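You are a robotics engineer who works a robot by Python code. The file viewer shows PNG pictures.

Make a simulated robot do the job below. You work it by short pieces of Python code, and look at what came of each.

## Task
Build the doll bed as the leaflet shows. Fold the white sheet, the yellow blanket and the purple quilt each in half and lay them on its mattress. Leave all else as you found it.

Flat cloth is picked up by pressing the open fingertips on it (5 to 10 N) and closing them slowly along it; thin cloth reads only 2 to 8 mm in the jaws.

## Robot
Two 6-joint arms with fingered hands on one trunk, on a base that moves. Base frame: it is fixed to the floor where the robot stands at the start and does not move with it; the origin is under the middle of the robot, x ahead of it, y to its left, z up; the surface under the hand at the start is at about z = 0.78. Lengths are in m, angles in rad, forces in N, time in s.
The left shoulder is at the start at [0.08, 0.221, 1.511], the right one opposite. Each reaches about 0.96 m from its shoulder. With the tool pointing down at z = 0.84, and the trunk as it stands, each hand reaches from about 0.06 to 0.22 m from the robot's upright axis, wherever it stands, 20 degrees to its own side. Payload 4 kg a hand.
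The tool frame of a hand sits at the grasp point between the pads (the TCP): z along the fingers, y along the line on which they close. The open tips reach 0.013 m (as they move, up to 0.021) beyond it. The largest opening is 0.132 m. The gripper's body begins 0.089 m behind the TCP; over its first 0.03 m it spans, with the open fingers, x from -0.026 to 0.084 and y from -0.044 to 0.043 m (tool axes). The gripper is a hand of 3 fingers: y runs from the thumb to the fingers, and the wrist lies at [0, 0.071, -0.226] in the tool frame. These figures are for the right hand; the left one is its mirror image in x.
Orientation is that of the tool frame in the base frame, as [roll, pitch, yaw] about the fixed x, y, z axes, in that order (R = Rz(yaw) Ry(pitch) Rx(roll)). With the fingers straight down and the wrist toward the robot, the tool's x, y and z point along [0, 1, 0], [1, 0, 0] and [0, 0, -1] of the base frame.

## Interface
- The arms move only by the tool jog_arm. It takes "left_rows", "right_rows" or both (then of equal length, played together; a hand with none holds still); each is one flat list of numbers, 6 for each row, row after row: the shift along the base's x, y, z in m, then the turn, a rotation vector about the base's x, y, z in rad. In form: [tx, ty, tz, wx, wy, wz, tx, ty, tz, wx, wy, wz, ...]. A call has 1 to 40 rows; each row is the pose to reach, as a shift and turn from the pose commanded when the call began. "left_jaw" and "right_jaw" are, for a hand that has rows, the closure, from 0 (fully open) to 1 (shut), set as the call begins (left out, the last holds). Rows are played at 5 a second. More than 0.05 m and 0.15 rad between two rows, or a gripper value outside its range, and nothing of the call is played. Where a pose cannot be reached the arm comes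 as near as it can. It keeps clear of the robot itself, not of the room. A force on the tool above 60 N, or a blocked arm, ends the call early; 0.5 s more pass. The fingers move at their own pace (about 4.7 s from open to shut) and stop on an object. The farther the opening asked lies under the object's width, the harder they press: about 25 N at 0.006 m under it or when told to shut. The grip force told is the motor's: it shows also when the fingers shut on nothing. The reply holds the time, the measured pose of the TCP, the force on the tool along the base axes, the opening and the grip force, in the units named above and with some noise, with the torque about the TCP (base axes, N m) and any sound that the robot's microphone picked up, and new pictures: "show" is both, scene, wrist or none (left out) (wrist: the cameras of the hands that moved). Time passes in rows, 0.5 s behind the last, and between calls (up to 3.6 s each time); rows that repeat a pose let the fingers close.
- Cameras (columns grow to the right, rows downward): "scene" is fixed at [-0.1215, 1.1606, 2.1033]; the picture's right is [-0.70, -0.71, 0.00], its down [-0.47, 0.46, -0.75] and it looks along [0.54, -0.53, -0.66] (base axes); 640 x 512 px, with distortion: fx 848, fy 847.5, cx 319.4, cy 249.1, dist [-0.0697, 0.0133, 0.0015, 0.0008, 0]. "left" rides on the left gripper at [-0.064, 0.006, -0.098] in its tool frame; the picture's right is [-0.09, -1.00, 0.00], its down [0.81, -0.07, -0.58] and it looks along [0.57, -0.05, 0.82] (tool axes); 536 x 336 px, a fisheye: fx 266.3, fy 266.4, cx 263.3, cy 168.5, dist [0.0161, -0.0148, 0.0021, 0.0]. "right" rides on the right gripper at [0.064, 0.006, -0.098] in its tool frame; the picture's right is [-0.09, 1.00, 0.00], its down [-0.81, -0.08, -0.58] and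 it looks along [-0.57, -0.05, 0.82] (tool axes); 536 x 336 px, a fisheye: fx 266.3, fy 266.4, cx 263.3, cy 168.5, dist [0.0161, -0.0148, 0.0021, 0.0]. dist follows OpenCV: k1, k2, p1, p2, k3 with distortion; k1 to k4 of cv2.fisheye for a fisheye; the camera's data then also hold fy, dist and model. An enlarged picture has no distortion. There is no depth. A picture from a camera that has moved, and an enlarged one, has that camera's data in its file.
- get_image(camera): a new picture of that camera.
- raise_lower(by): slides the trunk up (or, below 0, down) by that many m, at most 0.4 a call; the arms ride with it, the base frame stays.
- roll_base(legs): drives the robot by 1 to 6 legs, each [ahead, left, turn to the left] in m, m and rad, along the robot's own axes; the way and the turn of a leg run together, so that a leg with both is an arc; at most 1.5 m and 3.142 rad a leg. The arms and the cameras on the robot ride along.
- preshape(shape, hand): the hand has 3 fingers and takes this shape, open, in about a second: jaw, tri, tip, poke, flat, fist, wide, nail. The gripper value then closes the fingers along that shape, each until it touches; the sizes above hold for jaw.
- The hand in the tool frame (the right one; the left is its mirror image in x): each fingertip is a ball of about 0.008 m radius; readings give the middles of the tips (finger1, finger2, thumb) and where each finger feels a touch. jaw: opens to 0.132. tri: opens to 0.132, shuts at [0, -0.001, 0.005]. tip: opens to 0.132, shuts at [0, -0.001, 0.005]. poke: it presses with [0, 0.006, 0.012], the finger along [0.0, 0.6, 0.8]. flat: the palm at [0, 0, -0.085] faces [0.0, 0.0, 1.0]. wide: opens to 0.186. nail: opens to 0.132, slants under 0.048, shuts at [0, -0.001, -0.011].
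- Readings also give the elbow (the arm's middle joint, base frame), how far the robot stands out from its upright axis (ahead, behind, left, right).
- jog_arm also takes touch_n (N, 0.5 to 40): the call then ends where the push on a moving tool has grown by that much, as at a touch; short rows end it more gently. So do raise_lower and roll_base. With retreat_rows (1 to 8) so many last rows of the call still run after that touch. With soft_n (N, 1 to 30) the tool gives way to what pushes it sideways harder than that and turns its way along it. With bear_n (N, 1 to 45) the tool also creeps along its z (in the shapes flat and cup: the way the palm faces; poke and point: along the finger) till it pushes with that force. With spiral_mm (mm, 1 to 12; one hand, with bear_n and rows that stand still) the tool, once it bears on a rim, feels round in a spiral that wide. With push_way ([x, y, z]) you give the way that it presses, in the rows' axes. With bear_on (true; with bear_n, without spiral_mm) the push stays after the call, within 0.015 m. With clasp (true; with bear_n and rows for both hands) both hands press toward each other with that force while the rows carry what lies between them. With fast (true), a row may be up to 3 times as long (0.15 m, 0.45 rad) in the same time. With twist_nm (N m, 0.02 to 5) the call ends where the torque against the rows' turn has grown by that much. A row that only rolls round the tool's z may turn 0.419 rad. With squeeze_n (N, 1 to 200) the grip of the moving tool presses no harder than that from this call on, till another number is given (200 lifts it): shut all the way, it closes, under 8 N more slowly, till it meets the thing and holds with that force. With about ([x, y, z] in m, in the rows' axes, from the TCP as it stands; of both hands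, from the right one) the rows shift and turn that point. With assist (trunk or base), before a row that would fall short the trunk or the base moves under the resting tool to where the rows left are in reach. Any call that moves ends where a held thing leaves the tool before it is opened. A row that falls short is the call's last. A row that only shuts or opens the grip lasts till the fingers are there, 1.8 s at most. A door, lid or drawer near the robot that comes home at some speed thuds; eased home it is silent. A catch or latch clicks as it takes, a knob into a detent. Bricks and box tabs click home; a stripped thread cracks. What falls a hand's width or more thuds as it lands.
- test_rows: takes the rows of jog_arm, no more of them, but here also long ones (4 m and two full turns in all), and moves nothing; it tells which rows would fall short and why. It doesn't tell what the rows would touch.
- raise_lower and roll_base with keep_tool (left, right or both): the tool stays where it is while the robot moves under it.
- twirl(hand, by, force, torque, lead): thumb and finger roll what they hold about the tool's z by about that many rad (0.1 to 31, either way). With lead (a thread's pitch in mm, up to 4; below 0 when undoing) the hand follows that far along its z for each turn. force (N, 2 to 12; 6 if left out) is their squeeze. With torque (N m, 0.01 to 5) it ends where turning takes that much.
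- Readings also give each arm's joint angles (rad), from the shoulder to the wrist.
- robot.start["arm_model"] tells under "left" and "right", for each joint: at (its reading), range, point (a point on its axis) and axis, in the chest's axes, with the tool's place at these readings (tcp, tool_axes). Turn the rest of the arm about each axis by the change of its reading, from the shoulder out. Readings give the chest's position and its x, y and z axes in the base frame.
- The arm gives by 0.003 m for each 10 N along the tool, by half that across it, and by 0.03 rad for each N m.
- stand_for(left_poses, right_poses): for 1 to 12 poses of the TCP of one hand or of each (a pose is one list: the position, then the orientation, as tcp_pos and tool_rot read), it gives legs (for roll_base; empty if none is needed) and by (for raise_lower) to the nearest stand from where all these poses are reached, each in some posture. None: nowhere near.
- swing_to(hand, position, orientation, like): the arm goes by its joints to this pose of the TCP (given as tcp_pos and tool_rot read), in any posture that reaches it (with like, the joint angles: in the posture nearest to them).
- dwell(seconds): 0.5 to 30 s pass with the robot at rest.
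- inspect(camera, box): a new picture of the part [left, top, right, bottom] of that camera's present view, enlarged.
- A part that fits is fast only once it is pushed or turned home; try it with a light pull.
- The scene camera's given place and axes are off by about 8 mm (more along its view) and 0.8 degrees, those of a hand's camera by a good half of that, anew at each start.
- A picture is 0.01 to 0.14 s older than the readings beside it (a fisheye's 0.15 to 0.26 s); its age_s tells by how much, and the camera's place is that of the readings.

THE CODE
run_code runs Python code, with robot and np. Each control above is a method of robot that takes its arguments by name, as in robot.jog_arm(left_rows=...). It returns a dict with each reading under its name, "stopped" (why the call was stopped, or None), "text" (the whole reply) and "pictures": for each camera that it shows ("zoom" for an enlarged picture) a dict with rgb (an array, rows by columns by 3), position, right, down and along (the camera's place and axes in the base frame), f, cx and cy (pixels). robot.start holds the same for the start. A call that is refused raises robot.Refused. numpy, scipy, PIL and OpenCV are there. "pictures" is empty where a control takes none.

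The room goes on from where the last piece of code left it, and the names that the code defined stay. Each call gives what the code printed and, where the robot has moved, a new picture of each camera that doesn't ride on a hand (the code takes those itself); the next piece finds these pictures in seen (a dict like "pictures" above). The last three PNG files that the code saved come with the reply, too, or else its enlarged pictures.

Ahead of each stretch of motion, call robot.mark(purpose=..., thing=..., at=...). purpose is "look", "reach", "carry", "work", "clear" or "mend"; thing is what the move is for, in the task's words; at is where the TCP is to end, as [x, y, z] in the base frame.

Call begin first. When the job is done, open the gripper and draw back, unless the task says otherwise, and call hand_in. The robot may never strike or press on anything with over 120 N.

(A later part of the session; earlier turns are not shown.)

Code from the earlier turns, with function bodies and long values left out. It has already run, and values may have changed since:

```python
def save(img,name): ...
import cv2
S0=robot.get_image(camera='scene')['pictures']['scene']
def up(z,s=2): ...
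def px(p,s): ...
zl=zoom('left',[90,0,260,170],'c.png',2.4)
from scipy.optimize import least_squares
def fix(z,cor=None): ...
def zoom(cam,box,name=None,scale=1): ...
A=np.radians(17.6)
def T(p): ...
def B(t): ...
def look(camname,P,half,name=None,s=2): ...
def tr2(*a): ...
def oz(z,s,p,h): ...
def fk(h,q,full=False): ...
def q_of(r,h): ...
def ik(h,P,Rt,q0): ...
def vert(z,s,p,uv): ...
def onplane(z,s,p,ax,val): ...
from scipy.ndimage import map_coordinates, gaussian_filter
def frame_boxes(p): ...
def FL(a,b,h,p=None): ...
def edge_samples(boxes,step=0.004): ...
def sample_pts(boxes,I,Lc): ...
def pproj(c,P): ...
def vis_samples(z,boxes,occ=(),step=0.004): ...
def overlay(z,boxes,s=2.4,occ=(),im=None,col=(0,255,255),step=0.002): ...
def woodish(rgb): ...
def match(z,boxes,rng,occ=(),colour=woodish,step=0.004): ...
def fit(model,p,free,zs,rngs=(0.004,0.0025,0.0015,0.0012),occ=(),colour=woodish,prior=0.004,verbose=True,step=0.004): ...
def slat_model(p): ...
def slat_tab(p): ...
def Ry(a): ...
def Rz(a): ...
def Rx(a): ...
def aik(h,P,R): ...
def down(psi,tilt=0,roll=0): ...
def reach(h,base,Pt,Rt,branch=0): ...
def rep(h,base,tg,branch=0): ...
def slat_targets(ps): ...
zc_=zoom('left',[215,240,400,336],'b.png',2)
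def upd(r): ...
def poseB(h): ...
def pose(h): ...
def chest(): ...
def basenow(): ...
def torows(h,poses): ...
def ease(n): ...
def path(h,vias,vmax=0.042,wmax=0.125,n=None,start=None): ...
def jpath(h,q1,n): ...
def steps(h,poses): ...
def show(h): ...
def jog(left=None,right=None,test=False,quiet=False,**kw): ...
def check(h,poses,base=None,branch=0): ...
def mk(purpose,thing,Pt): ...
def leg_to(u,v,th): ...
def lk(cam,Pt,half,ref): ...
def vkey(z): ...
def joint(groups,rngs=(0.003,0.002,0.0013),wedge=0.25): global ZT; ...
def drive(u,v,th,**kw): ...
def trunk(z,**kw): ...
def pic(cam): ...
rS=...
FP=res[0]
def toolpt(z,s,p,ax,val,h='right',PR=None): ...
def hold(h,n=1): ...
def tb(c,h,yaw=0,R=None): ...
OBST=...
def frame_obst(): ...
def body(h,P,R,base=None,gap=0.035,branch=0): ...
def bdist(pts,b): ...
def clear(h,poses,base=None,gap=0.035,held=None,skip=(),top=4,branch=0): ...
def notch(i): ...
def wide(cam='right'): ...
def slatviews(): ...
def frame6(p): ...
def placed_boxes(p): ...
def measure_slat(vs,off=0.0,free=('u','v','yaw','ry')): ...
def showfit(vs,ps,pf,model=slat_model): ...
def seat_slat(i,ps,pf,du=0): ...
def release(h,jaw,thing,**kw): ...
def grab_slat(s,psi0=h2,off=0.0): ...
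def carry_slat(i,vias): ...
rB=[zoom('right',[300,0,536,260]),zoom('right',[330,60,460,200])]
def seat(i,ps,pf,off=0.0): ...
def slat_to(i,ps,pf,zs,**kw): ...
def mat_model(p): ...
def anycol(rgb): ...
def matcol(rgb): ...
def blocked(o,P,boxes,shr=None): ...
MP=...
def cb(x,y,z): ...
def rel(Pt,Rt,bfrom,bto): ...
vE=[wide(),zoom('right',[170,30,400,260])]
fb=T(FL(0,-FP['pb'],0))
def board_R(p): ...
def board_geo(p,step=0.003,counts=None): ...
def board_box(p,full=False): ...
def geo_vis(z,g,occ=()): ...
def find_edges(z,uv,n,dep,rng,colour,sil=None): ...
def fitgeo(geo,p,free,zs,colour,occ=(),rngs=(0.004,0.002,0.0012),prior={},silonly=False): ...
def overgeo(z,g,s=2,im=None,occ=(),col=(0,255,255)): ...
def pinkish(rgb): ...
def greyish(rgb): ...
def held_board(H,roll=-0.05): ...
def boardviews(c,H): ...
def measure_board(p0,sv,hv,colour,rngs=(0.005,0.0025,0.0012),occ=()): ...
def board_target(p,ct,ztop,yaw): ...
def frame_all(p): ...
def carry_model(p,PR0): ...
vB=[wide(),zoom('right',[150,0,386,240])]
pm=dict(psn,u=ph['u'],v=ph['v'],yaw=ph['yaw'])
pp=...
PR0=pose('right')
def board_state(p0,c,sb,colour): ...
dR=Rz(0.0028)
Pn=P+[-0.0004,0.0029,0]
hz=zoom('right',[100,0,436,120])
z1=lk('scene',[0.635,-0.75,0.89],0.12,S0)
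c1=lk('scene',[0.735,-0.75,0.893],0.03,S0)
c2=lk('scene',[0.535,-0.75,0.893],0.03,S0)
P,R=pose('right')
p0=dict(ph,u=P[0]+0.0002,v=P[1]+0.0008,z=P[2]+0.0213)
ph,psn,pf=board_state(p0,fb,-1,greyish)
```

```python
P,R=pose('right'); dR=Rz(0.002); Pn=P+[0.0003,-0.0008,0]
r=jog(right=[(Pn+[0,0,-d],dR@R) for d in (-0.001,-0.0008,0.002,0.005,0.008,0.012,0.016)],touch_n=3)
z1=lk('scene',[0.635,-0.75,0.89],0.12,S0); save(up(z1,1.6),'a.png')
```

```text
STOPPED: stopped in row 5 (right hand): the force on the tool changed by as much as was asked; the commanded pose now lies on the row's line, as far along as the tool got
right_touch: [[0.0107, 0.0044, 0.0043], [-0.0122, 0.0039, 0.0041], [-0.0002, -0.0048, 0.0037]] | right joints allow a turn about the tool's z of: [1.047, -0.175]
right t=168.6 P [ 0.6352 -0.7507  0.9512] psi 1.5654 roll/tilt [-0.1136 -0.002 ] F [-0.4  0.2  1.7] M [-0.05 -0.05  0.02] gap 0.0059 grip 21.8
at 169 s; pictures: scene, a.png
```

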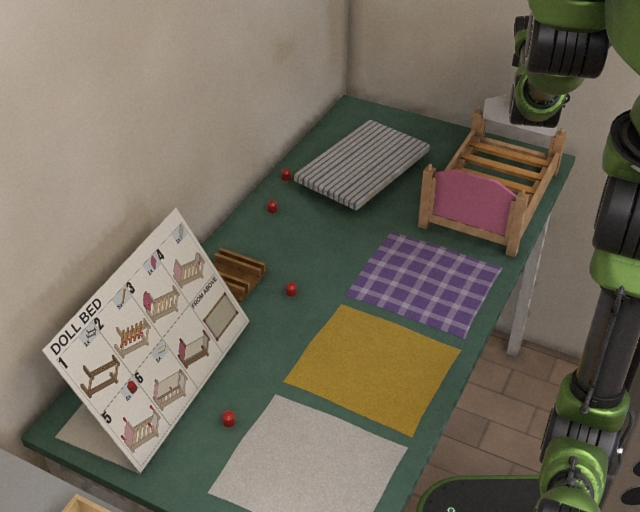

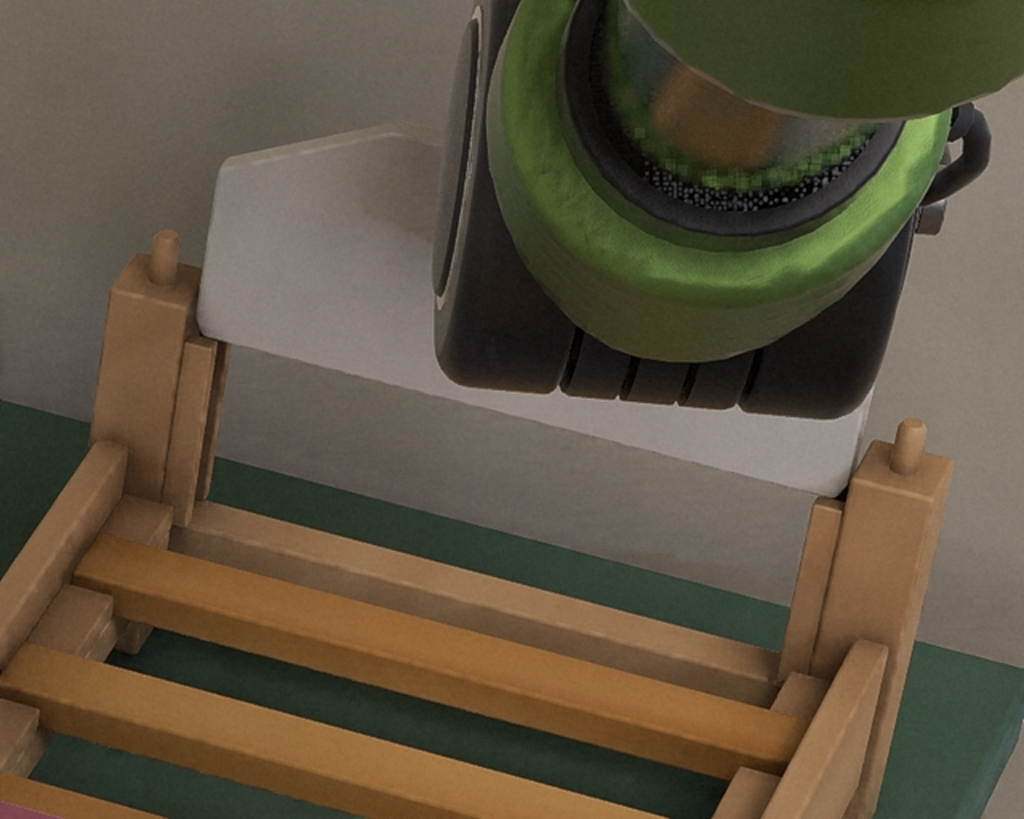

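```python
P,R=pose('right'); mk('mend','grey footboard',P+[0,-0.001,-0.06])
r=jog(right=[(P+[0,0,0.003],R),(P+[0,-0.0011,0.003],R)])
c1=lk('scene',[0.735,-0.75,0.893],0.03,S0); c2=lk('scene',[0.535,-0.75,0.893],0.03,S0)
P,R=pose('right'); p0=dict(ph,u=P[0]+0.0002,v=P[1],z=P[2]+0.021)
ph,psn,pf=board_state(p0,fb,-1,greyish)
save(up(c1,1.7),'a.png'); save(up(c2,1.7),'c.png')
```

```text
right_touch: [[0.011, 0.0043, 0.0039], [-0.0122, 0.0039, 0.0035], [-0.0002, -0.0056, 0.0039]] | right joints allow a turn about the tool's z of: [1.047, -0.175]
right t=169.4 P [ 0.6352 -0.7511  0.9537] psi 1.5657 roll/tilt [-0.1156 -0.004 ] F [-0.6  0.3 -0.3] M [-0.06 -0.11  0.01] gap 0.0059 grip 21.7
n [134, 95, 89] med 0.38 {'v': -0.7515, 'yaw': 0.0042}
n [120, 63] med 0.21 {'u': 0.6346, 'z': 0.9744, 'rx': 0.0079, 'ry': -0.0072}
n [133, 95, 92] med 0.31 {'u': 0.6352, 'v': -0.7515, 'yaw': 0.0041}
n [1483, 733, 70] med 0.57 {'u': 0.634, 'v': -0.5707, 'z': 0.7822, 'yaw': 0.0077}
bottom near [0.0003 0.0003 0.1116] far [ 0.0003 -0.0004  0.113 ] rx 0.0079 ry -0.0072
at 169 s; pictures: scene, b.png, a.png, c.png
```

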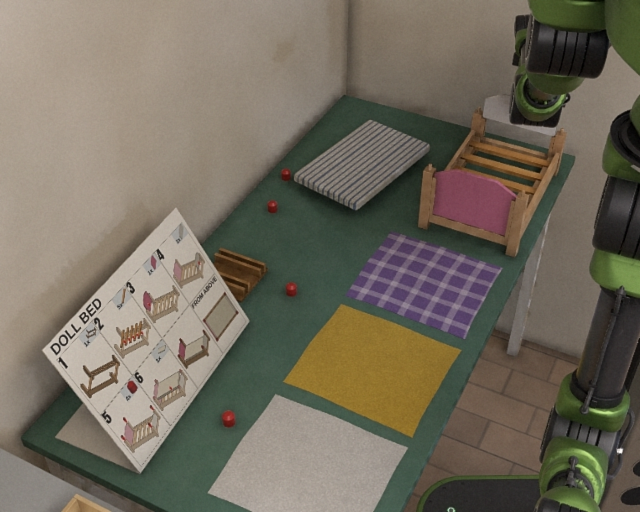

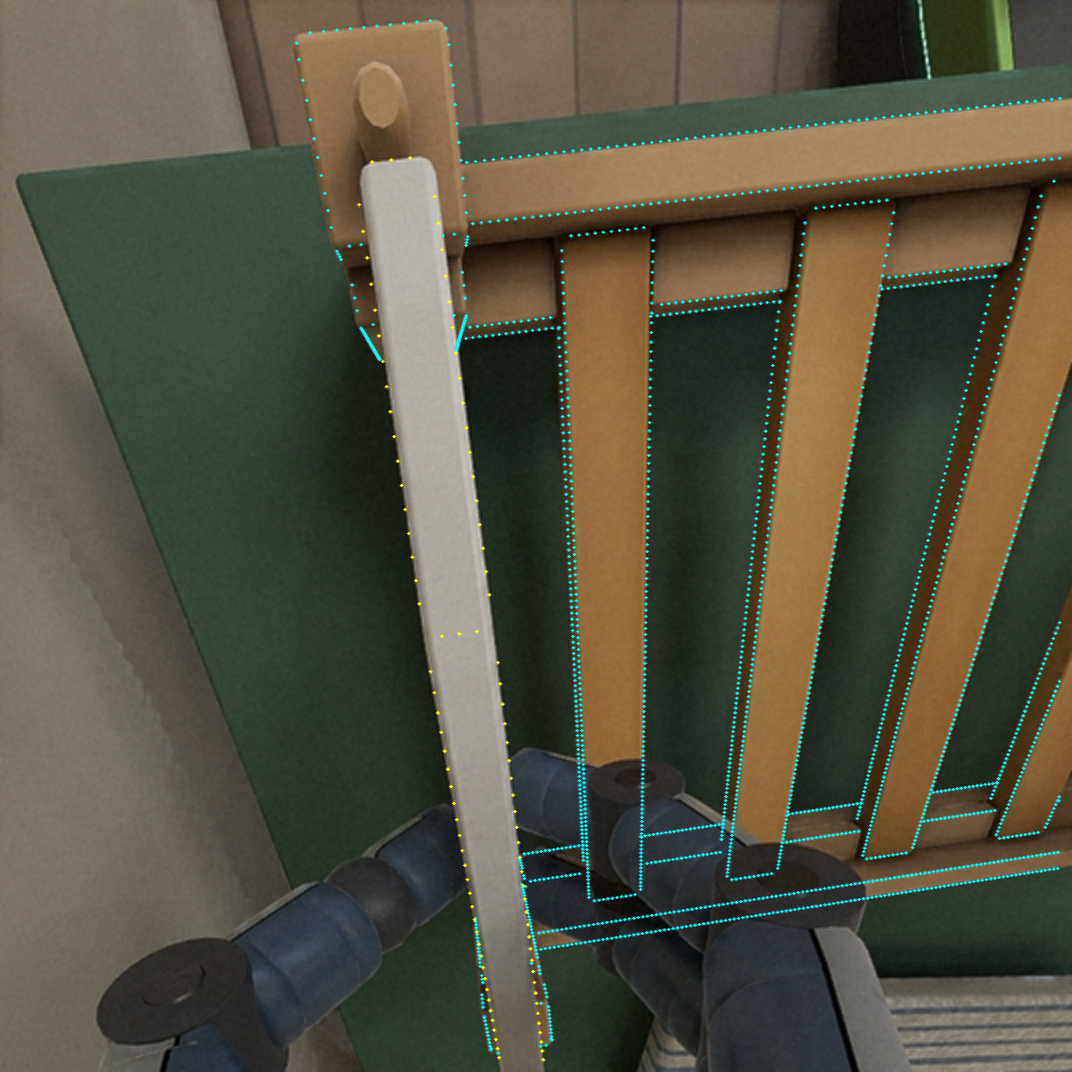

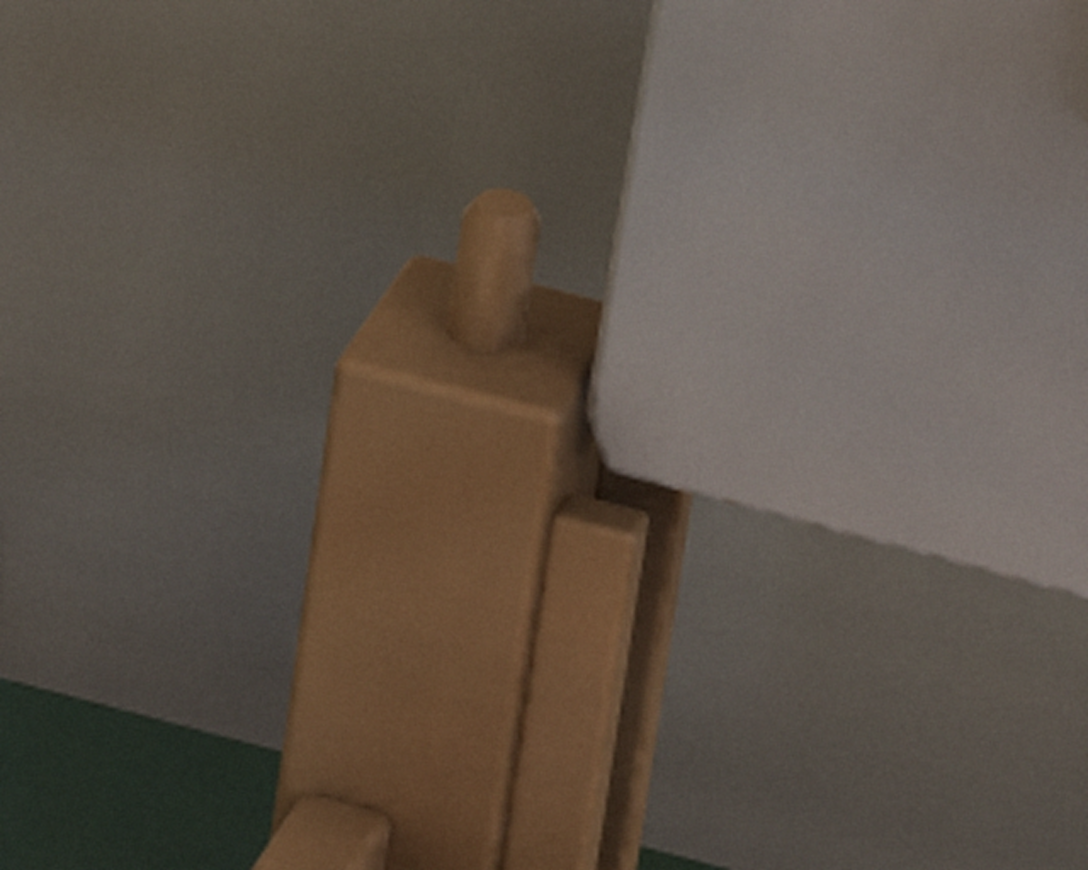

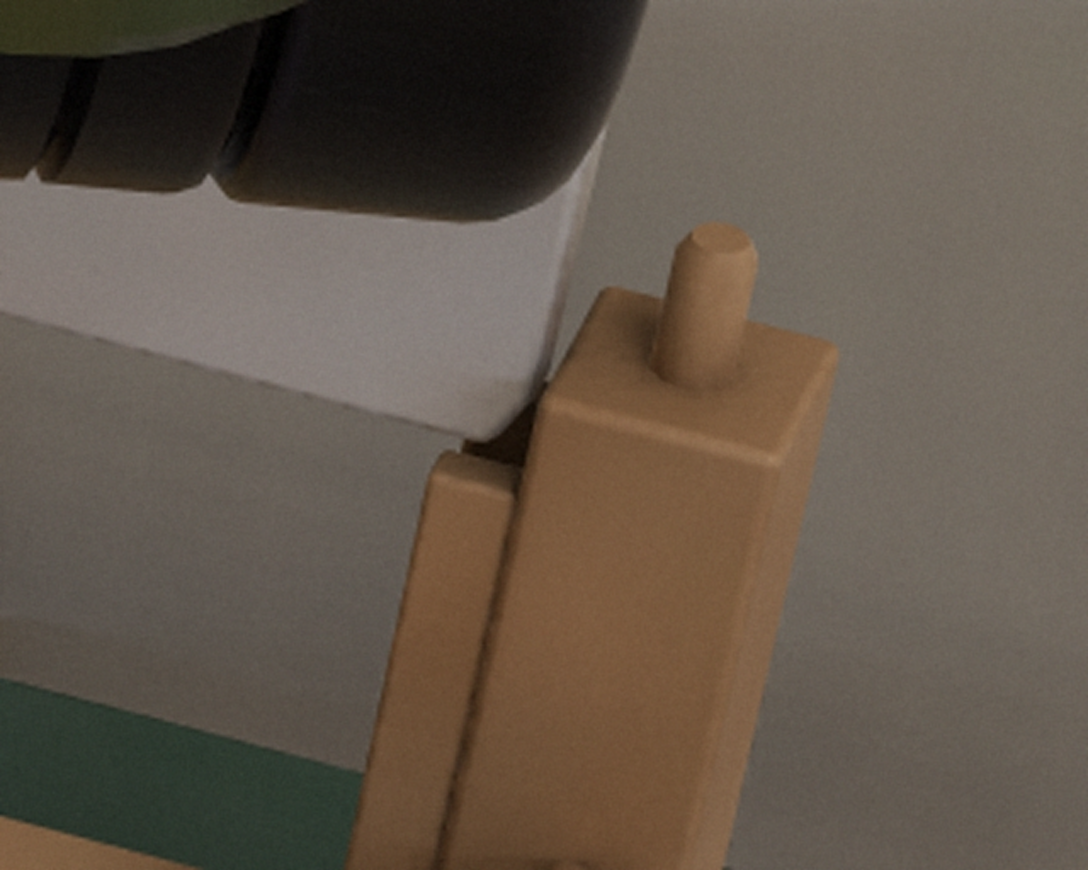

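```python
P,R=pose('right'); dR=Rz(0.0045); Pn=P+[0,-0.0005,0]
r=jog(right=[(Pn+[0,0,-d],dR@R) for d in (0,0.001,0.003,0.005,0.008,0.012,0.016)],touch_n=3.5)
c1=lk('scene',[0.735,-0.75,0.893],0.03,S0); c2=lk('scene',[0.535,-0.75,0.893],0.03,S0)
save(np.hstack([up(c1,1.2),up(c2,1.2)]),'a.png')
```

```text
right_touch: [[0.0106, 0.0037, 0.004], [-0.0115, 0.0041, 0.0036], [0.0002, -0.0054, 0.0045]] | right joints allow a turn about the tool's z of: [0.873, -0.175]
right t=171.4 P [ 0.6346 -0.7522  0.9379] psi 1.5744 roll/tilt [-0.1156 -0.002 ] F [-0.1  0.4 -0.2] M [-0.16 -0.   -0.01] gap 0.0053 grip 22.4
at 171 s; pictures: scene, a.png
```

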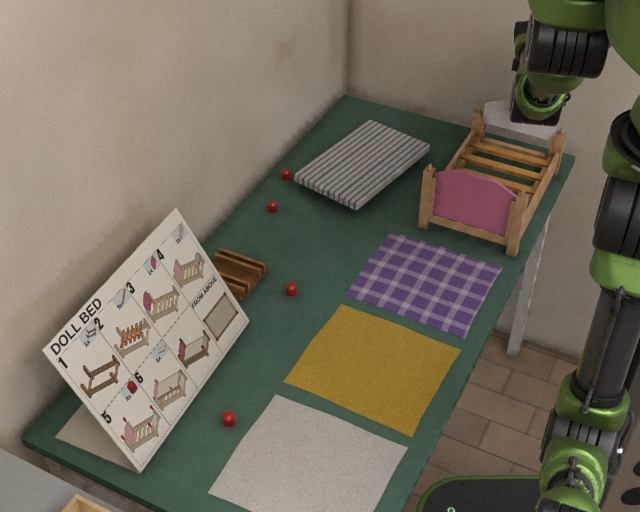

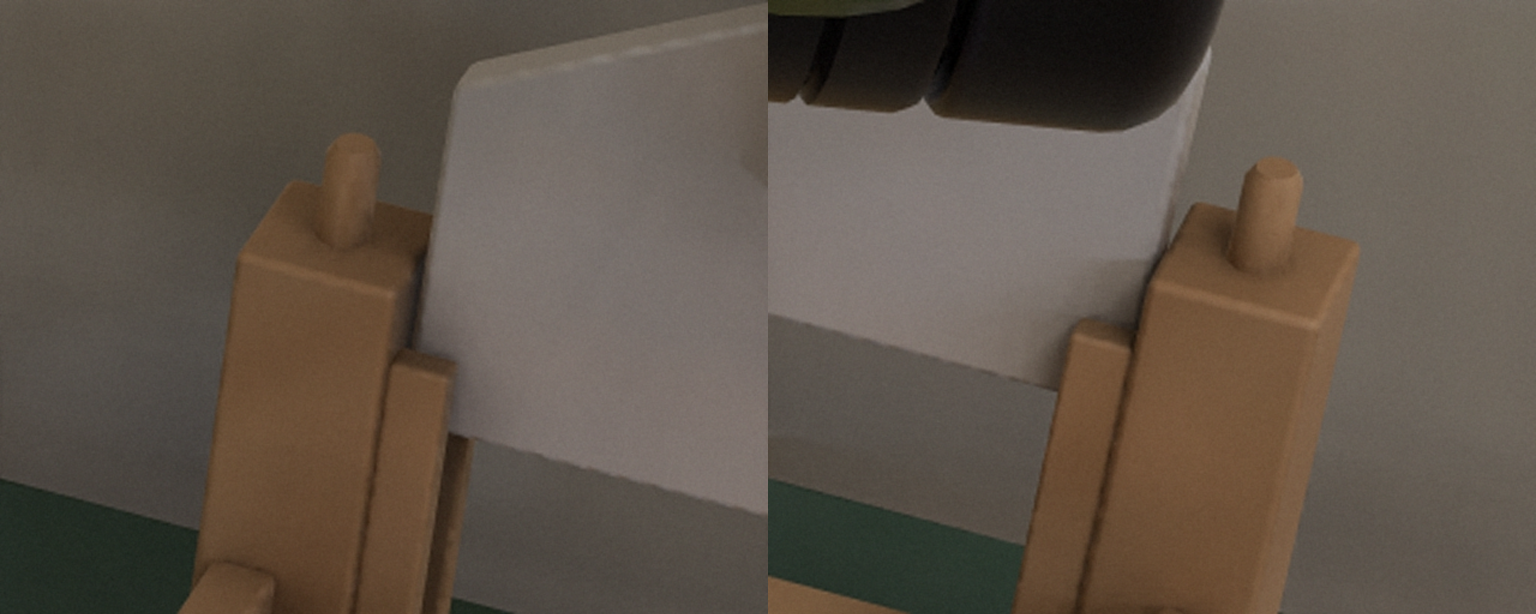

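```python
P,R=pose('right'); mk('carry','grey footboard',P+[0,0,-0.05])
pp=[(P+[0,0.0007*min(1,d/0.03),-d],R) for d in np.linspace(0.005,0.055,11)]; assert check('right',pp)
r=jog(right=pp,touch_n=5)
z1=lk('scene',[0.635,-0.75,0.87],0.12,S0); save(up(z1,1.6),'a.png')
```

```text
right rows 11 min margin 0.12 min elbow z 1.20
STOPPED: stopped in row 11 (right hand): the force on the tool changed by as much as was asked; the commanded pose now lies on the row's line, as far along as the tool got
right_touch: [[0.0113, 0.0037, 0.0046], [-0.0115, 0.0032, 0.004], [0.0, -0.005, 0.0036]] | right joints allow a turn about the tool's z of: [0.524, -0.175]
right t=174.4 P [ 0.6349 -0.7519  0.8886] psi 1.5744 roll/tilt [-0.1156 -0.002 ] F [-0.1 -0.3  1.2] M [-0.08  0.01  0.  ] gap 0.0053 grip 21.9
at 174 s; pictures: scene, a.png
```

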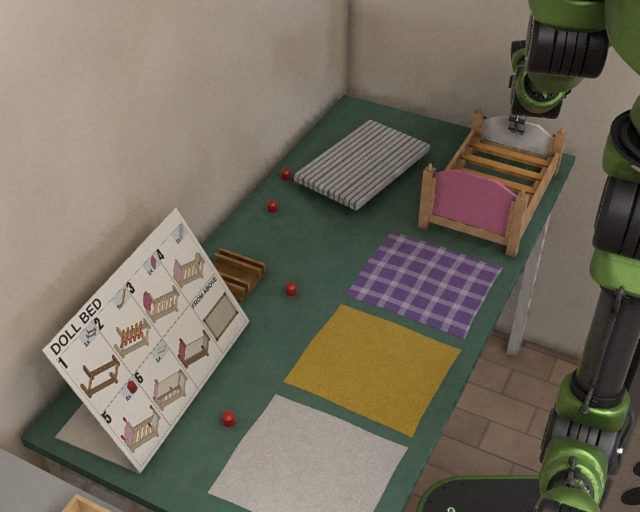

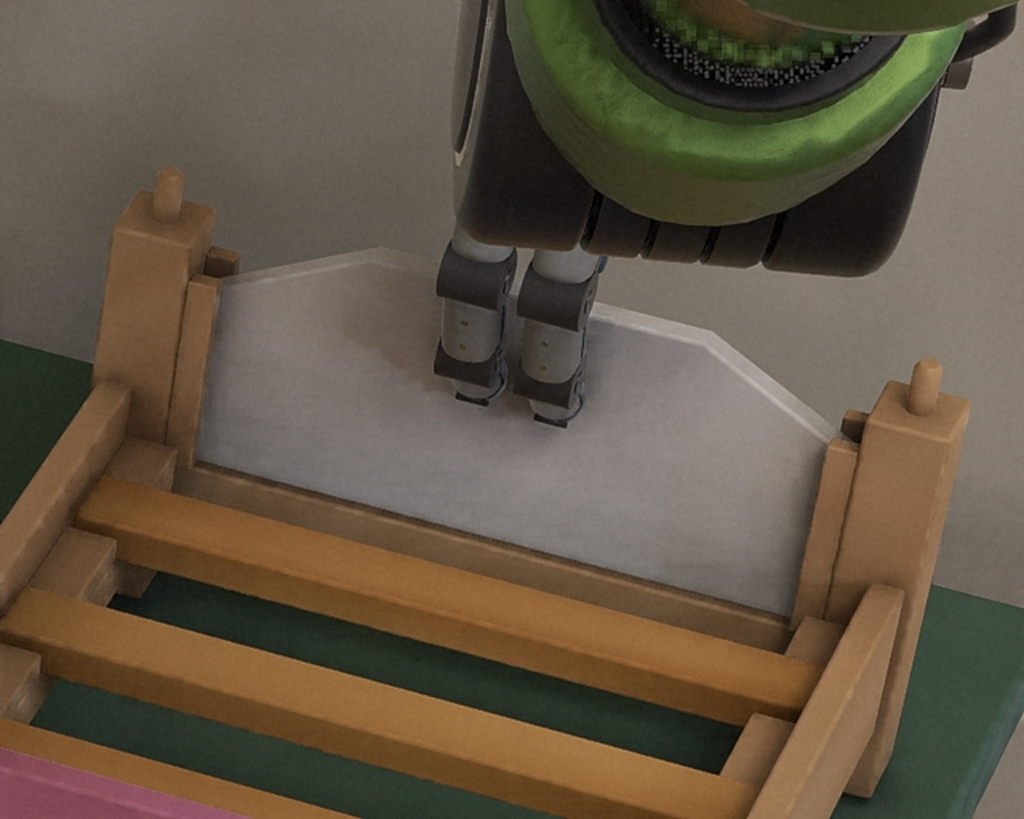

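```python
OBST['foot']=tb(T(FL(0,-FP['pb'],0.088)),[0.097,0.005,0.04],FP['yaw'])
def redness(rgb):
    x=gaussian_filter(rgb.astype(float),(0.6,0.6,0)); return (x[...,0]-0.5*(x[...,1]+x[...,2]))/(x.sum(-1)+20)
def red_contour(z,center_uv,rad,thr=0.2):
    rd=cv2.resize(redness(z['rgb']),None,fx=3,fy=3,interpolation=cv2.INTER_CUBIC)
    cs,_=cv2.findContours((rd>thr).astype(np.uint8),cv2.RETR_EXTERNAL,cv2.CHAIN_APPROX_NONE)
    pts=np.vstack([c[:,0,:] for c in cs if len(c)>30]).astype(float); pts=(pts+0.5)/3-0.5
    Hh,W=z['rgb'].shape[:2]
    pts=pts[(np.linalg.norm(pts-center_uv,axis=1)<rad)&(pts[:,0]>2)&(pts[:,1]>2)&(pts[:,0]<W-3)&(pts[:,1]<Hh-3)]
    return pts[::max(1,len(pts)//150)]
ang=np.linspace(0,2*np.pi,48,endpoint=False)
def knob_pts(p):
    prof=[(p['r']-0.0006,0),(p['r'],0.0006),(p['r'],p['h1']),(p['r2'],p['h'])]
    L=np.vstack([np.c_[r*np.cos(ang),r*np.sin(ang),np.full(len(ang),h-p['h']/2)] for r,h in prof])
    return B(np.array([p['u'],p['v'],p['z']+p['h']/2])+L@(Ry(p.get('ry',0))@Rx(p.get('rx',0))).T)
from scipy.spatial import ConvexHull
def hull_sd(uv,pts):
    eq=ConvexHull(uv).equations; return (pts@eq[:,:2].T+eq[:,2]).max(1)
def fit_knob(p,free,zs,thr=0.3,prior={},verbose=True,keep=None):
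    p=dict(p);p0=dict(p);ms=[]
    for z in zs:
        c=fix(z); uv,dep=pproj(c,knob_pts(p)); ctr=uv.mean(0); rad=np.linalg.norm(uv-ctr,axis=1).max()*1.5
        pts=red_contour(z,ctr,rad,thr)
        if keep is not None: pts=pts[keep(z,pts)]
        ms.append((c,pts,np.hypot(0.4,0.0002*c['f']/dep.mean())))
    def f(x):
        q=dict(p);q.update(zip(free,x));P=knob_pts(q)
        return np.concatenate([hull_sd(pproj(c,P)[0],pts)/sg for c,pts,sg in ms]+[[(q[k]-p0[k])/prior.get(k,0.05 if k in('rx','ry') else 0.004) for k in free]])
    x=[p[k] for k in free]
    for fs in (5,1): s=least_squares(f,x,loss='cauchy',f_scale=fs,x_scale=0.001,max_nfev=30); x=s.x
    p.update(zip(free,x))
    if verbose: print('n',[len(m[1]) for m in ms],'med',np.round(np.median(np.abs(s.fun)),2),{k:round(float(p[k]),4) for k in free})
    return p
def overknob(z,p,s=2,im=None,col=(0,255,255)):
    if im is None: im=up(z,s).copy()
    uv=(pproj(fix(z),knob_pts(p))[0]+0.5)*s-0.5
    cv2.polylines(im,[np.round(uv[ConvexHull(uv).vertices]*16).astype(np.int32)],True,col,1,cv2.LINE_AA,4); return im
KD=dict(r=0.012,h1=0.022,h=0.028,r2=0.0055,z=0.781)
KN={1:dict(KD,u=1.133,v=-0.407),2:dict(KD,u=1.099,v=-0.278),3:dict(KD,u=0.914,v=-0.04),4:dict(KD,u=0.85,v=0.327)}
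ks={k:lk('scene',[p['u'],p['v'],0.795],0.04,S0) for k,p in KN.items()}
print(redness(ks[3]['rgb'])[256,::20].round(2))
KN[3]=fit_knob(KN[3],['u','v','r','h1','h','r2'],[ks[3],rB[0],vB[0],zl])
for k in ('r','h1','h','r2'): KD[k]=KN[3][k]
KN[2]=fit_knob(dict(KN[2],**KD),['u','v'],[ks[2],rS[1],vB[0]])
KN[1]=fit_knob(dict(KN[1],**KD),['u','v'],[ks[1],vE[0],vB[0]])
KN[4]=fit_knob(dict(KN[4],**KD),['u','v'],[ks[4],zc_])
save(np.hstack([overknob(ks[3],KN[3],1),overknob(ks[1],KN[1],1)]),'a.png'); save(overknob(vB[0],KN[3],2,overknob(vB[0],KN[1],2,overknob(vB[0],KN[2]))),'b.png')
```

```text
[-0.04 -0.04 -0.05 -0.04 -0.04 -0.04 -0.04 -0.05 -0.04 -0.05 -0.04 -0.04  0.09  0.45  0.43  0.41  0.21  0.34  0.38  0.38 -0.05 -0.05 -0.05 -0.05 -0.05 -0.05
 -0.05 -0.05 -0.05 -0.05 -0.05 -0.05]
n [165, 177, 175, 156] med 1.65 {'u': 0.9147, 'v': -0.0392, 'r': 0.0112, 'h1': 0.0196, 'h': 0.025, 'r2': 0.0068}
n [162, 153, 179] med 2.12 {'u': 1.098, 'v': -0.2739}
n [156, 188, 202] med 1.98 {'u': 1.1337, 'v': -0.4057}
n [153, 173] med 1.44 {'u': 0.8486, 'v': 0.3266}
at 174 s; pictures: a.png, b.png
```

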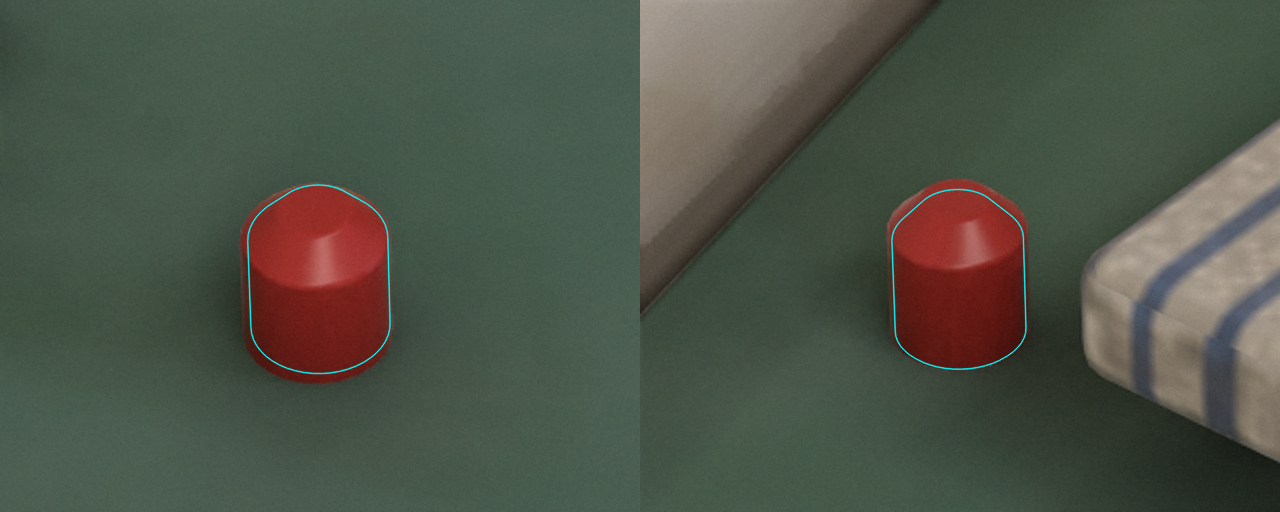

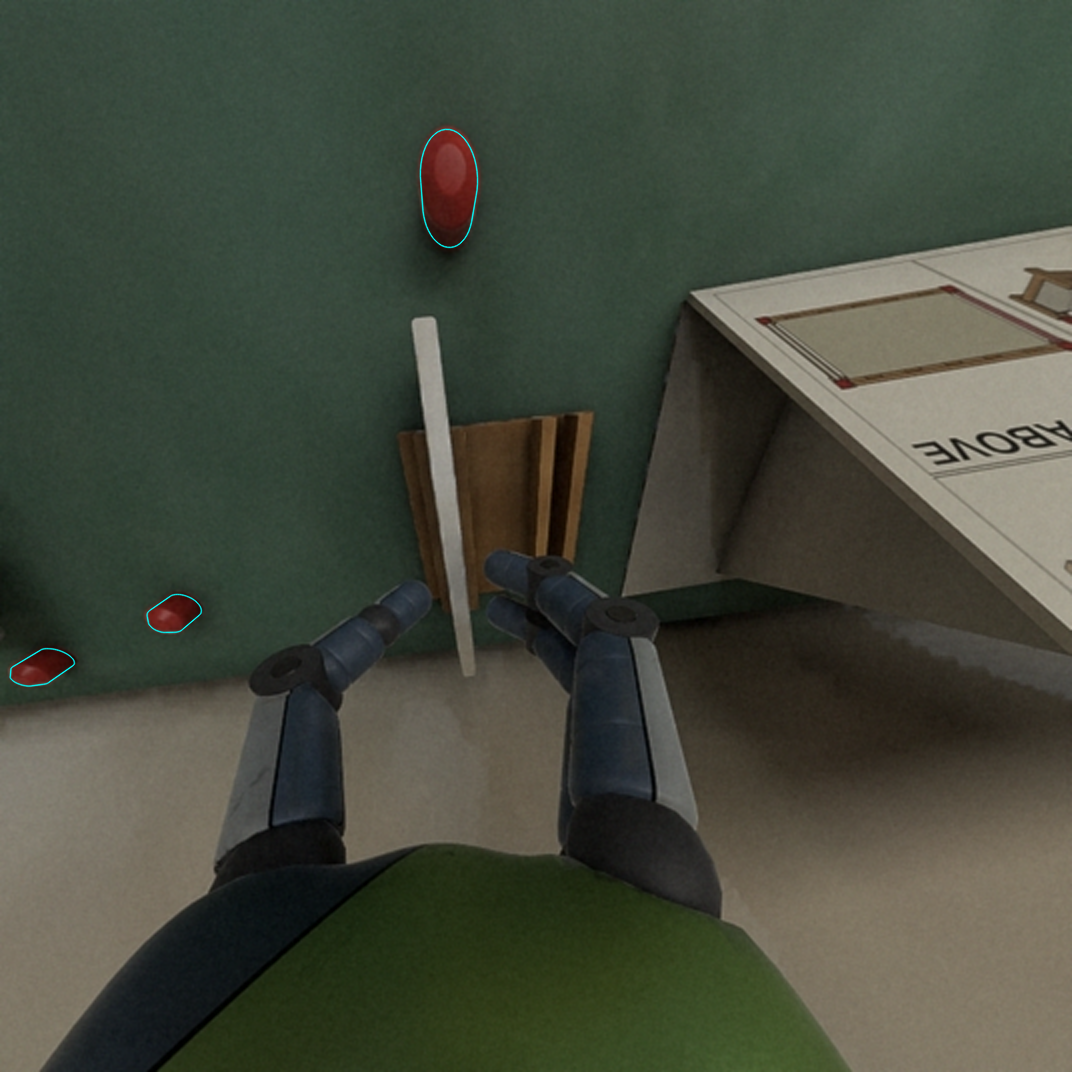

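```python
import inspect as _ins
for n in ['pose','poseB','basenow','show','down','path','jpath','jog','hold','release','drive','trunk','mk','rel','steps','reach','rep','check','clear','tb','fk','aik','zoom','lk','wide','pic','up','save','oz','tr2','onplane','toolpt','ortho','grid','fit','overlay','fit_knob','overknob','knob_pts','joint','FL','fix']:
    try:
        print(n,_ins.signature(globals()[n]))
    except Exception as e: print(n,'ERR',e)
print(OBST)
print(KN,KD,FP,MP)
show('right'); show('left'); print(basenow())
z=pic('scene'); print(type(z), z.keys() if isinstance(z,dict) else None)
```

```text
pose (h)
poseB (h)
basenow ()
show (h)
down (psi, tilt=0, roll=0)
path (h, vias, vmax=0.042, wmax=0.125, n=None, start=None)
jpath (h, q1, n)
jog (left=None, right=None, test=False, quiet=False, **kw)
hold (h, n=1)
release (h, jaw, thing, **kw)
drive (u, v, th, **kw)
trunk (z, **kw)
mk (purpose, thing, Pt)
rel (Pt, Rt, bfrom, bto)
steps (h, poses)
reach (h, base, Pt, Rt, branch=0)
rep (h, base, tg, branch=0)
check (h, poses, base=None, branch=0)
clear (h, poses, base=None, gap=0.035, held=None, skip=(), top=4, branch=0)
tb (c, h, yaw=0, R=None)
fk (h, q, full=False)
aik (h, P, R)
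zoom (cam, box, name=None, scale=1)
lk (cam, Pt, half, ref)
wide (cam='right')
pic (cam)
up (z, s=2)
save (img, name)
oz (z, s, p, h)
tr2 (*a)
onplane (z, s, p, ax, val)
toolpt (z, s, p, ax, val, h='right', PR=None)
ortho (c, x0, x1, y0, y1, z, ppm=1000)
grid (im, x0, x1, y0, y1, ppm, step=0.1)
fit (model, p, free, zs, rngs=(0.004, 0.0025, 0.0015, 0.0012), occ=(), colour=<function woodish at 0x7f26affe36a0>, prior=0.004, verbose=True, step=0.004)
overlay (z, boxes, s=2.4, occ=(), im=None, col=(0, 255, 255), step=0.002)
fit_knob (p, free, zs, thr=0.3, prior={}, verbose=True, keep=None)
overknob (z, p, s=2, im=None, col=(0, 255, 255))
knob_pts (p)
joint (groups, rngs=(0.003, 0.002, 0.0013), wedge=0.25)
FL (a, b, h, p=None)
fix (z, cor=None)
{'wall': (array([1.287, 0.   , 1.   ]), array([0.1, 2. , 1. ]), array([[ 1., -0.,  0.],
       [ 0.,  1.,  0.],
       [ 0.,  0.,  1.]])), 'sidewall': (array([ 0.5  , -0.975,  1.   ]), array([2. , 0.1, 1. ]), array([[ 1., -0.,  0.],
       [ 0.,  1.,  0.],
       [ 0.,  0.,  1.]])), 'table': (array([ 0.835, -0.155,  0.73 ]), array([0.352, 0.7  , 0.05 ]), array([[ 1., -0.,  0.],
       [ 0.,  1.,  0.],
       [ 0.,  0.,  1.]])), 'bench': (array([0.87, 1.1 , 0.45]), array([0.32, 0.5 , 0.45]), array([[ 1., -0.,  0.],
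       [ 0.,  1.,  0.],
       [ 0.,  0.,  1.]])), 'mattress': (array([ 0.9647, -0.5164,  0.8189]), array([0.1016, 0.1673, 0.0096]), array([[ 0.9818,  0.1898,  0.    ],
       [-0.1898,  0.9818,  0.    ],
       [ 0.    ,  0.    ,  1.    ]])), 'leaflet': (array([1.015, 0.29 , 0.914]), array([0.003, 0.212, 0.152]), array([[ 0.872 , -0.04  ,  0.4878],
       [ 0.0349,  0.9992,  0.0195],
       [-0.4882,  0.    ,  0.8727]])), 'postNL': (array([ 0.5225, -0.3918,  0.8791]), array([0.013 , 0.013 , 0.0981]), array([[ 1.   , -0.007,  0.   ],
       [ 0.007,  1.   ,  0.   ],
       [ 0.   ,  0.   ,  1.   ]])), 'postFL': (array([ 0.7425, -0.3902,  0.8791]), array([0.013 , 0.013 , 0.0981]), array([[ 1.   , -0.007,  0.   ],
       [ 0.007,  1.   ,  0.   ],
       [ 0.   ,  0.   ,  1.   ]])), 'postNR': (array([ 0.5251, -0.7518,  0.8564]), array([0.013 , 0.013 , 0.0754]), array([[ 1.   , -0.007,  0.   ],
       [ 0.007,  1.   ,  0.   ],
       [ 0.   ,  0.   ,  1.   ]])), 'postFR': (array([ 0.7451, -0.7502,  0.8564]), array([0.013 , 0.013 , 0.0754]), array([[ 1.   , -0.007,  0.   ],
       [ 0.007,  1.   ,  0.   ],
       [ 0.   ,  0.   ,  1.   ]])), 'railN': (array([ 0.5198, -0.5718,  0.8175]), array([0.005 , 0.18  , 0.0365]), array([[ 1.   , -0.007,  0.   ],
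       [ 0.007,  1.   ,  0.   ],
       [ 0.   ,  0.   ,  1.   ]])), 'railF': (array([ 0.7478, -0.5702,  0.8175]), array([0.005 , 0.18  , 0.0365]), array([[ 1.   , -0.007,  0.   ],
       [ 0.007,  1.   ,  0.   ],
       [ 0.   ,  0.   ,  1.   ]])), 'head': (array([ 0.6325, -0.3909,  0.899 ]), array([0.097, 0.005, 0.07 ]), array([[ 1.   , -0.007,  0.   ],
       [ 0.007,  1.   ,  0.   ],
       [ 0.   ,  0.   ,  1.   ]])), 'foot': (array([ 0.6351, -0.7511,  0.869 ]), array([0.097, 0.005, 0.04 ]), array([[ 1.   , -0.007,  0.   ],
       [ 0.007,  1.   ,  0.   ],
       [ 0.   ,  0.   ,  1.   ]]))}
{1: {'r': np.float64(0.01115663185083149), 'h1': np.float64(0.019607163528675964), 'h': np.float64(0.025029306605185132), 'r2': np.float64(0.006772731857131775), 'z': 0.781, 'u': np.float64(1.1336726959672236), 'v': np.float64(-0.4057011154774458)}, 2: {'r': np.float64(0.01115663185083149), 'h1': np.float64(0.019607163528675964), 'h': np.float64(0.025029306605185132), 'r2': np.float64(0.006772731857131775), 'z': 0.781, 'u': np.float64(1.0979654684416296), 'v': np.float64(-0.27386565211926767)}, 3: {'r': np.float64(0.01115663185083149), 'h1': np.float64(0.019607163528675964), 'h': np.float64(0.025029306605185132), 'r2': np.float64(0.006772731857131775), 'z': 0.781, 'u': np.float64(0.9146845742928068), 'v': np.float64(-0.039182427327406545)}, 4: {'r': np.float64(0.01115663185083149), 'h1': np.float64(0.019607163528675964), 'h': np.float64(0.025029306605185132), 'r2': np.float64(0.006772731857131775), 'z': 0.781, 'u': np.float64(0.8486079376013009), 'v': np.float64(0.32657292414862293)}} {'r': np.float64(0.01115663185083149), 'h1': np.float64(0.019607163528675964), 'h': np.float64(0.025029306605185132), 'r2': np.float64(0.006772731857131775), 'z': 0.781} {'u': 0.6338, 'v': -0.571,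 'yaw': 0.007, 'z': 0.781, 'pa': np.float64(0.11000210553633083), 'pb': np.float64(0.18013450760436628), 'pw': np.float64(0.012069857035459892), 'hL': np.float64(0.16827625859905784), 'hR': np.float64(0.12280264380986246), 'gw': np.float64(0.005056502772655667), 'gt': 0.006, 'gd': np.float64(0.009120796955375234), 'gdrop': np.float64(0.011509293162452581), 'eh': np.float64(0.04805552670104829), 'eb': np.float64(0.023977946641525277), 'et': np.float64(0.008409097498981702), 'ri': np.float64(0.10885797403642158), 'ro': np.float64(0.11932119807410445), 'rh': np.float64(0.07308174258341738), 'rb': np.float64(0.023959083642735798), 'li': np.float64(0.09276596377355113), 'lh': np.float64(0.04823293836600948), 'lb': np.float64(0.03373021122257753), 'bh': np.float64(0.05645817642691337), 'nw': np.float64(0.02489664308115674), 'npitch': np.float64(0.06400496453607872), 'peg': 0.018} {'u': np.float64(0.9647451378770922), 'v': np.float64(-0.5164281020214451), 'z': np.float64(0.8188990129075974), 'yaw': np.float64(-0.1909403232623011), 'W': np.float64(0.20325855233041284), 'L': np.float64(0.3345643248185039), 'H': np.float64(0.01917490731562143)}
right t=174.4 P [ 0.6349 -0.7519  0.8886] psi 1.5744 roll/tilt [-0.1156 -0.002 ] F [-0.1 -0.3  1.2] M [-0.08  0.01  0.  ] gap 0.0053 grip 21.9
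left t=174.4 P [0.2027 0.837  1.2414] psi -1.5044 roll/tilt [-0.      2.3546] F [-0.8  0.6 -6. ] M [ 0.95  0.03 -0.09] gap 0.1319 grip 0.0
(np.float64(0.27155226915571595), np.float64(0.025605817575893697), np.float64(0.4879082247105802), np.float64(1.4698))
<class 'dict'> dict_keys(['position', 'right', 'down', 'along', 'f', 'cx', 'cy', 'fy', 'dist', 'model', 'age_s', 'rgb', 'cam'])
at 174 s; pictures: none, as the robot has not moved
```

```python
save(up(z,2),'scene.png') if True else None
```

```text
at 174 s; pictures: scene.png
```

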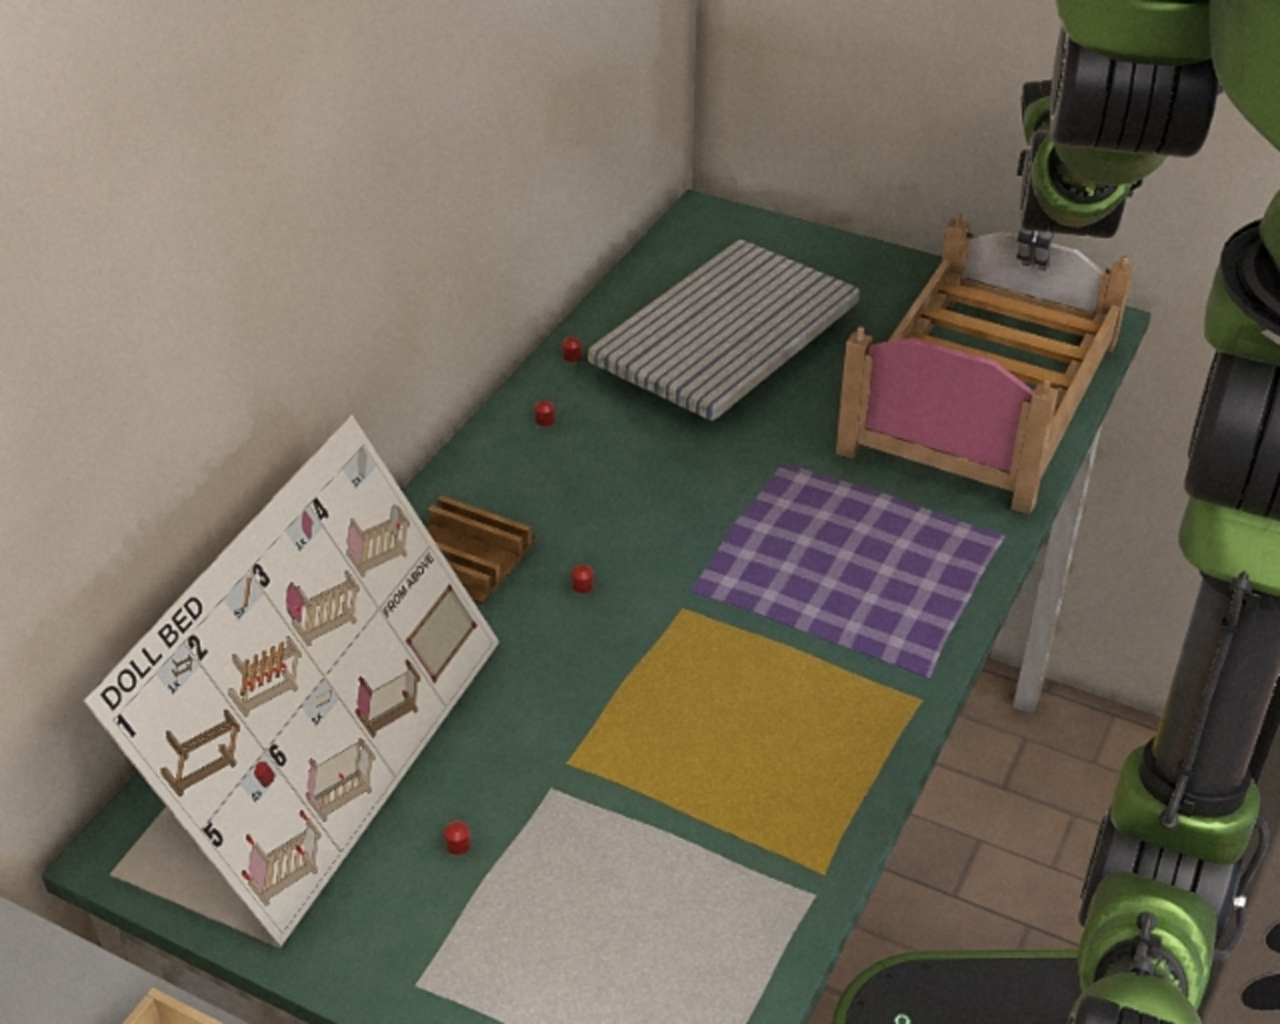

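```python
b0=basenow()
POST={'NL':T(FL(-0.110,0.180,FP['hL'])),'FL':T(FL(0.110,0.180,FP['hL'])),'NR':T(FL(-0.110,-0.180,FP['hR'])),'FR':T(FL(0.110,-0.180,FP['hR']))}
print(POST)
tg={f'K{k}':np.array([KN[k]['u'],KN[k]['v'],0.798]) for k in KN}
tg.update({k:v+[0,0,0.017] for k,v in POST.items()})
def feas(h,base,P,psis,tilt=0,roll=0,up_=0.05):
    out=''
    for ps in psis:
        R=down(np.radians(ps),tilt,roll)
        rs=[reach(h,base,P+[0,0,dz],R) for dz in (0,up_)]
        m=-1 if any(r is None for r in rs) else min(r[1] for r in rs)
        out+=' . ' if m==-1 else ' x ' if m<0.03 else '%2d '%min(99,int(m*100))
    return out
psis=list(range(-90,181,15))
for h in ('right',):
  for n,P in tg.items():
    print(h,n,np.round(P,3)); print('      ',''.join('%3d'%(p//5) for p in psis))
    for zc in (1.25,1.33,1.41,1.47,1.55):
        print('%.2f  '%zc,feas(h,(*b0[:3],zc),P,psis))
```

```text
{'NL': array([ 0.5225, -0.3918,  0.9493]), 'FL': array([ 0.7425, -0.3902,  0.9493]), 'NR': array([ 0.5251, -0.7518,  0.9038]), 'FR': array([ 0.7451, -0.7502,  0.9038])}
right K1 [ 1.134 -0.406  0.798]
       -18-15-12 -9 -6 -3  0  3  6  9 12 15 18 21 24 27 30 33 36
1.25    .  .  .  .  .  .  .  .  .  .  .  .  .  .  . 14  4  x 16 
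1.33    .  .  .  .  .  .  .  .  .  .  .  .  .  .  .  .  .  .  . 
1.41    .  .  .  .  .  .  .  .  .  .  .  .  .  .  .  .  .  .  . 
1.47    .  .  .  .  .  .  .  .  .  .  .  .  .  .  .  .  .  .  . 
1.55    .  .  .  .  .  .  .  .  .  .  .  .  .  .  .  .  .  .  . 
right K2 [ 1.098 -0.274  0.798]
       -18-15-12 -9 -6 -3  0  3  6  9 12 15 18 21 24 27 30 33 36
1.25    .  .  .  .  .  .  .  .  .  .  . 17 35 46 57 47 19  x  9 
1.33    .  .  .  .  .  .  .  .  .  .  .  .  . 23 40 51 25  x 13 
1.41    .  .  .  .  .  .  .  .  .  .  .  .  .  .  .  . 12  x 15 
1.47    .  .  .  .  .  .  .  .  .  .  .  .  .  .  .  .  .  .  . 
1.55    .  .  .  .  .  .  .  .  .  .  .  .  .  .  .  .  .  .  . 
right K3 [ 0.915 -0.039  0.798]
       -18-15-12 -9 -6 -3  0  3  6  9 12 15 18 21 24 27 30 33 36
1.25    x  x  x  x  x  x  x  x  x  x  x  x  x  x  8 21 32 27  4 
1.33   17  x  x  x  x  x  x  x  x  x  x  x  x 10 25 39 52 34  7 
1.41   34 19  5  x  x  x  x  x  x  x  x  x 12 26 42 57 71 43 11 
1.47   47 32 19  8  x  x  x  x  x  x  3 13 26 40 55 71 80 50 14 
1.55   26  4  .  .  .  .  .  .  .  .  .  .  . 17 34 46 54 60 22 
right K4 [0.849 0.327 0.798]
       -18-15-12 -9 -6 -3  0  3  6  9 12 15 18 21 24 27 30 33 36
1.25   50 39 27 14  x  x  x  x  x  x  x  x  x  x  x  7 20 33 45 
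1.33   66 56 43 29 17  7  .  .  .  .  .  .  .  x 12 23 36 49 62 
1.41   52 41 25  .  .  .  .  .  .  .  .  .  .  .  .  . 12 34 47 
1.47    9  .  .  .  .  .  .  .  .  .  .  .  .  .  .  .  .  .  . 
1.55    .  .  .  .  .  .  .  .  .  .  .  .  .  .  .  .  .  .  . 
right NL [ 0.523 -0.392  0.966]
       -18-15-12 -9 -6 -3  0  3  6  9 12 15 18 21 24 27 30 33 36
1.25    x  x  x  x  x  x  x  x  x  x  x  x  x  x  x  x  x  x  x 
1.33    x  x  x  x  x  x  x  x  x  x  x  x  x  x  x  x  x  x  x 
1.41    x  x  x  x  x  x  x  x  x  x  x  x  x  x  x  x  x  x  x 
1.47    x  x  x  x  x  x  x  x  x 17 13 10  8  x  x  x  x  x  x 
1.55    x  x  x  x  x  x  x  3 20 35 32 26 19  x  x  x  x  x  x 
right FL [ 0.743 -0.39   0.966]
       -18-15-12 -9 -6 -3  0  3  6  9 12 15 18 21 24 27 30 33 36
1.25    x  x  x  x  x  x  x  x  x  x  x  x  x  x  x  x  x  x  x 
1.33    x  x  x  x  x  x  x  x  x  x  x  x  x  4  8  x  x  7  x 
1.41    x  x  x  x  x  x  x  x  x  x  x  5 17 28 15  x  3 25 23 
1.47    x  x  x  x  x  x  x  x  x  x  4 19 33 40 20  x  6 32 40 
1.55    x  x  x  x  x  x  x  x  x  5 21 37 53 55 26  x 10 40 52 
right NR [ 0.525 -0.752  0.921]
       -18-15-12 -9 -6 -3  0  3  6  9 12 15 18 21 24 27 30 33 36
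1.25    x  x  x  x  x  x  x  x  4  3  x  x  x  x  x  x  x  x  x 
1.33    x  x  x  x  x  x  x  4  4  3  x  x  x  x  x  x  x  x  x 
1.41    .  .  .  .  x  3  4  4  4  3  x  x  x  x  x  x  x  x  x 
1.47    .  .  .  .  .  .  4  4  4  3  x  x  x  x  x  x  x  x  x 
1.55    .  .  .  .  .  .  .  .  .  3  x  x  x  x  x  x  x  .  . 
right FR [ 0.745 -0.75   0.921]
       -18-15-12 -9 -6 -3  0  3  6  9 12 15 18 21 24 27 30 33 36
1.25    .  .  .  .  .  .  .  6 15 25 34 33 27  3  x 17 19 17 16 
1.33    .  .  .  .  .  .  .  . 20 35 34 33 30  5  x 21 19 17 16 
1.41    .  .  .  .  .  .  .  .  .  5 32 33 30  8  x 22 19 17 16 
1.47    .  .  .  .  .  .  .  .  .  .  . 15 29 11  x 22 19  x  . 
1.55    .  .  .  .  .  .  .  .  .  .  .  .  .  .  .  .  .  .  .
at 174 s; pictures: none, as the robot has not moved
```

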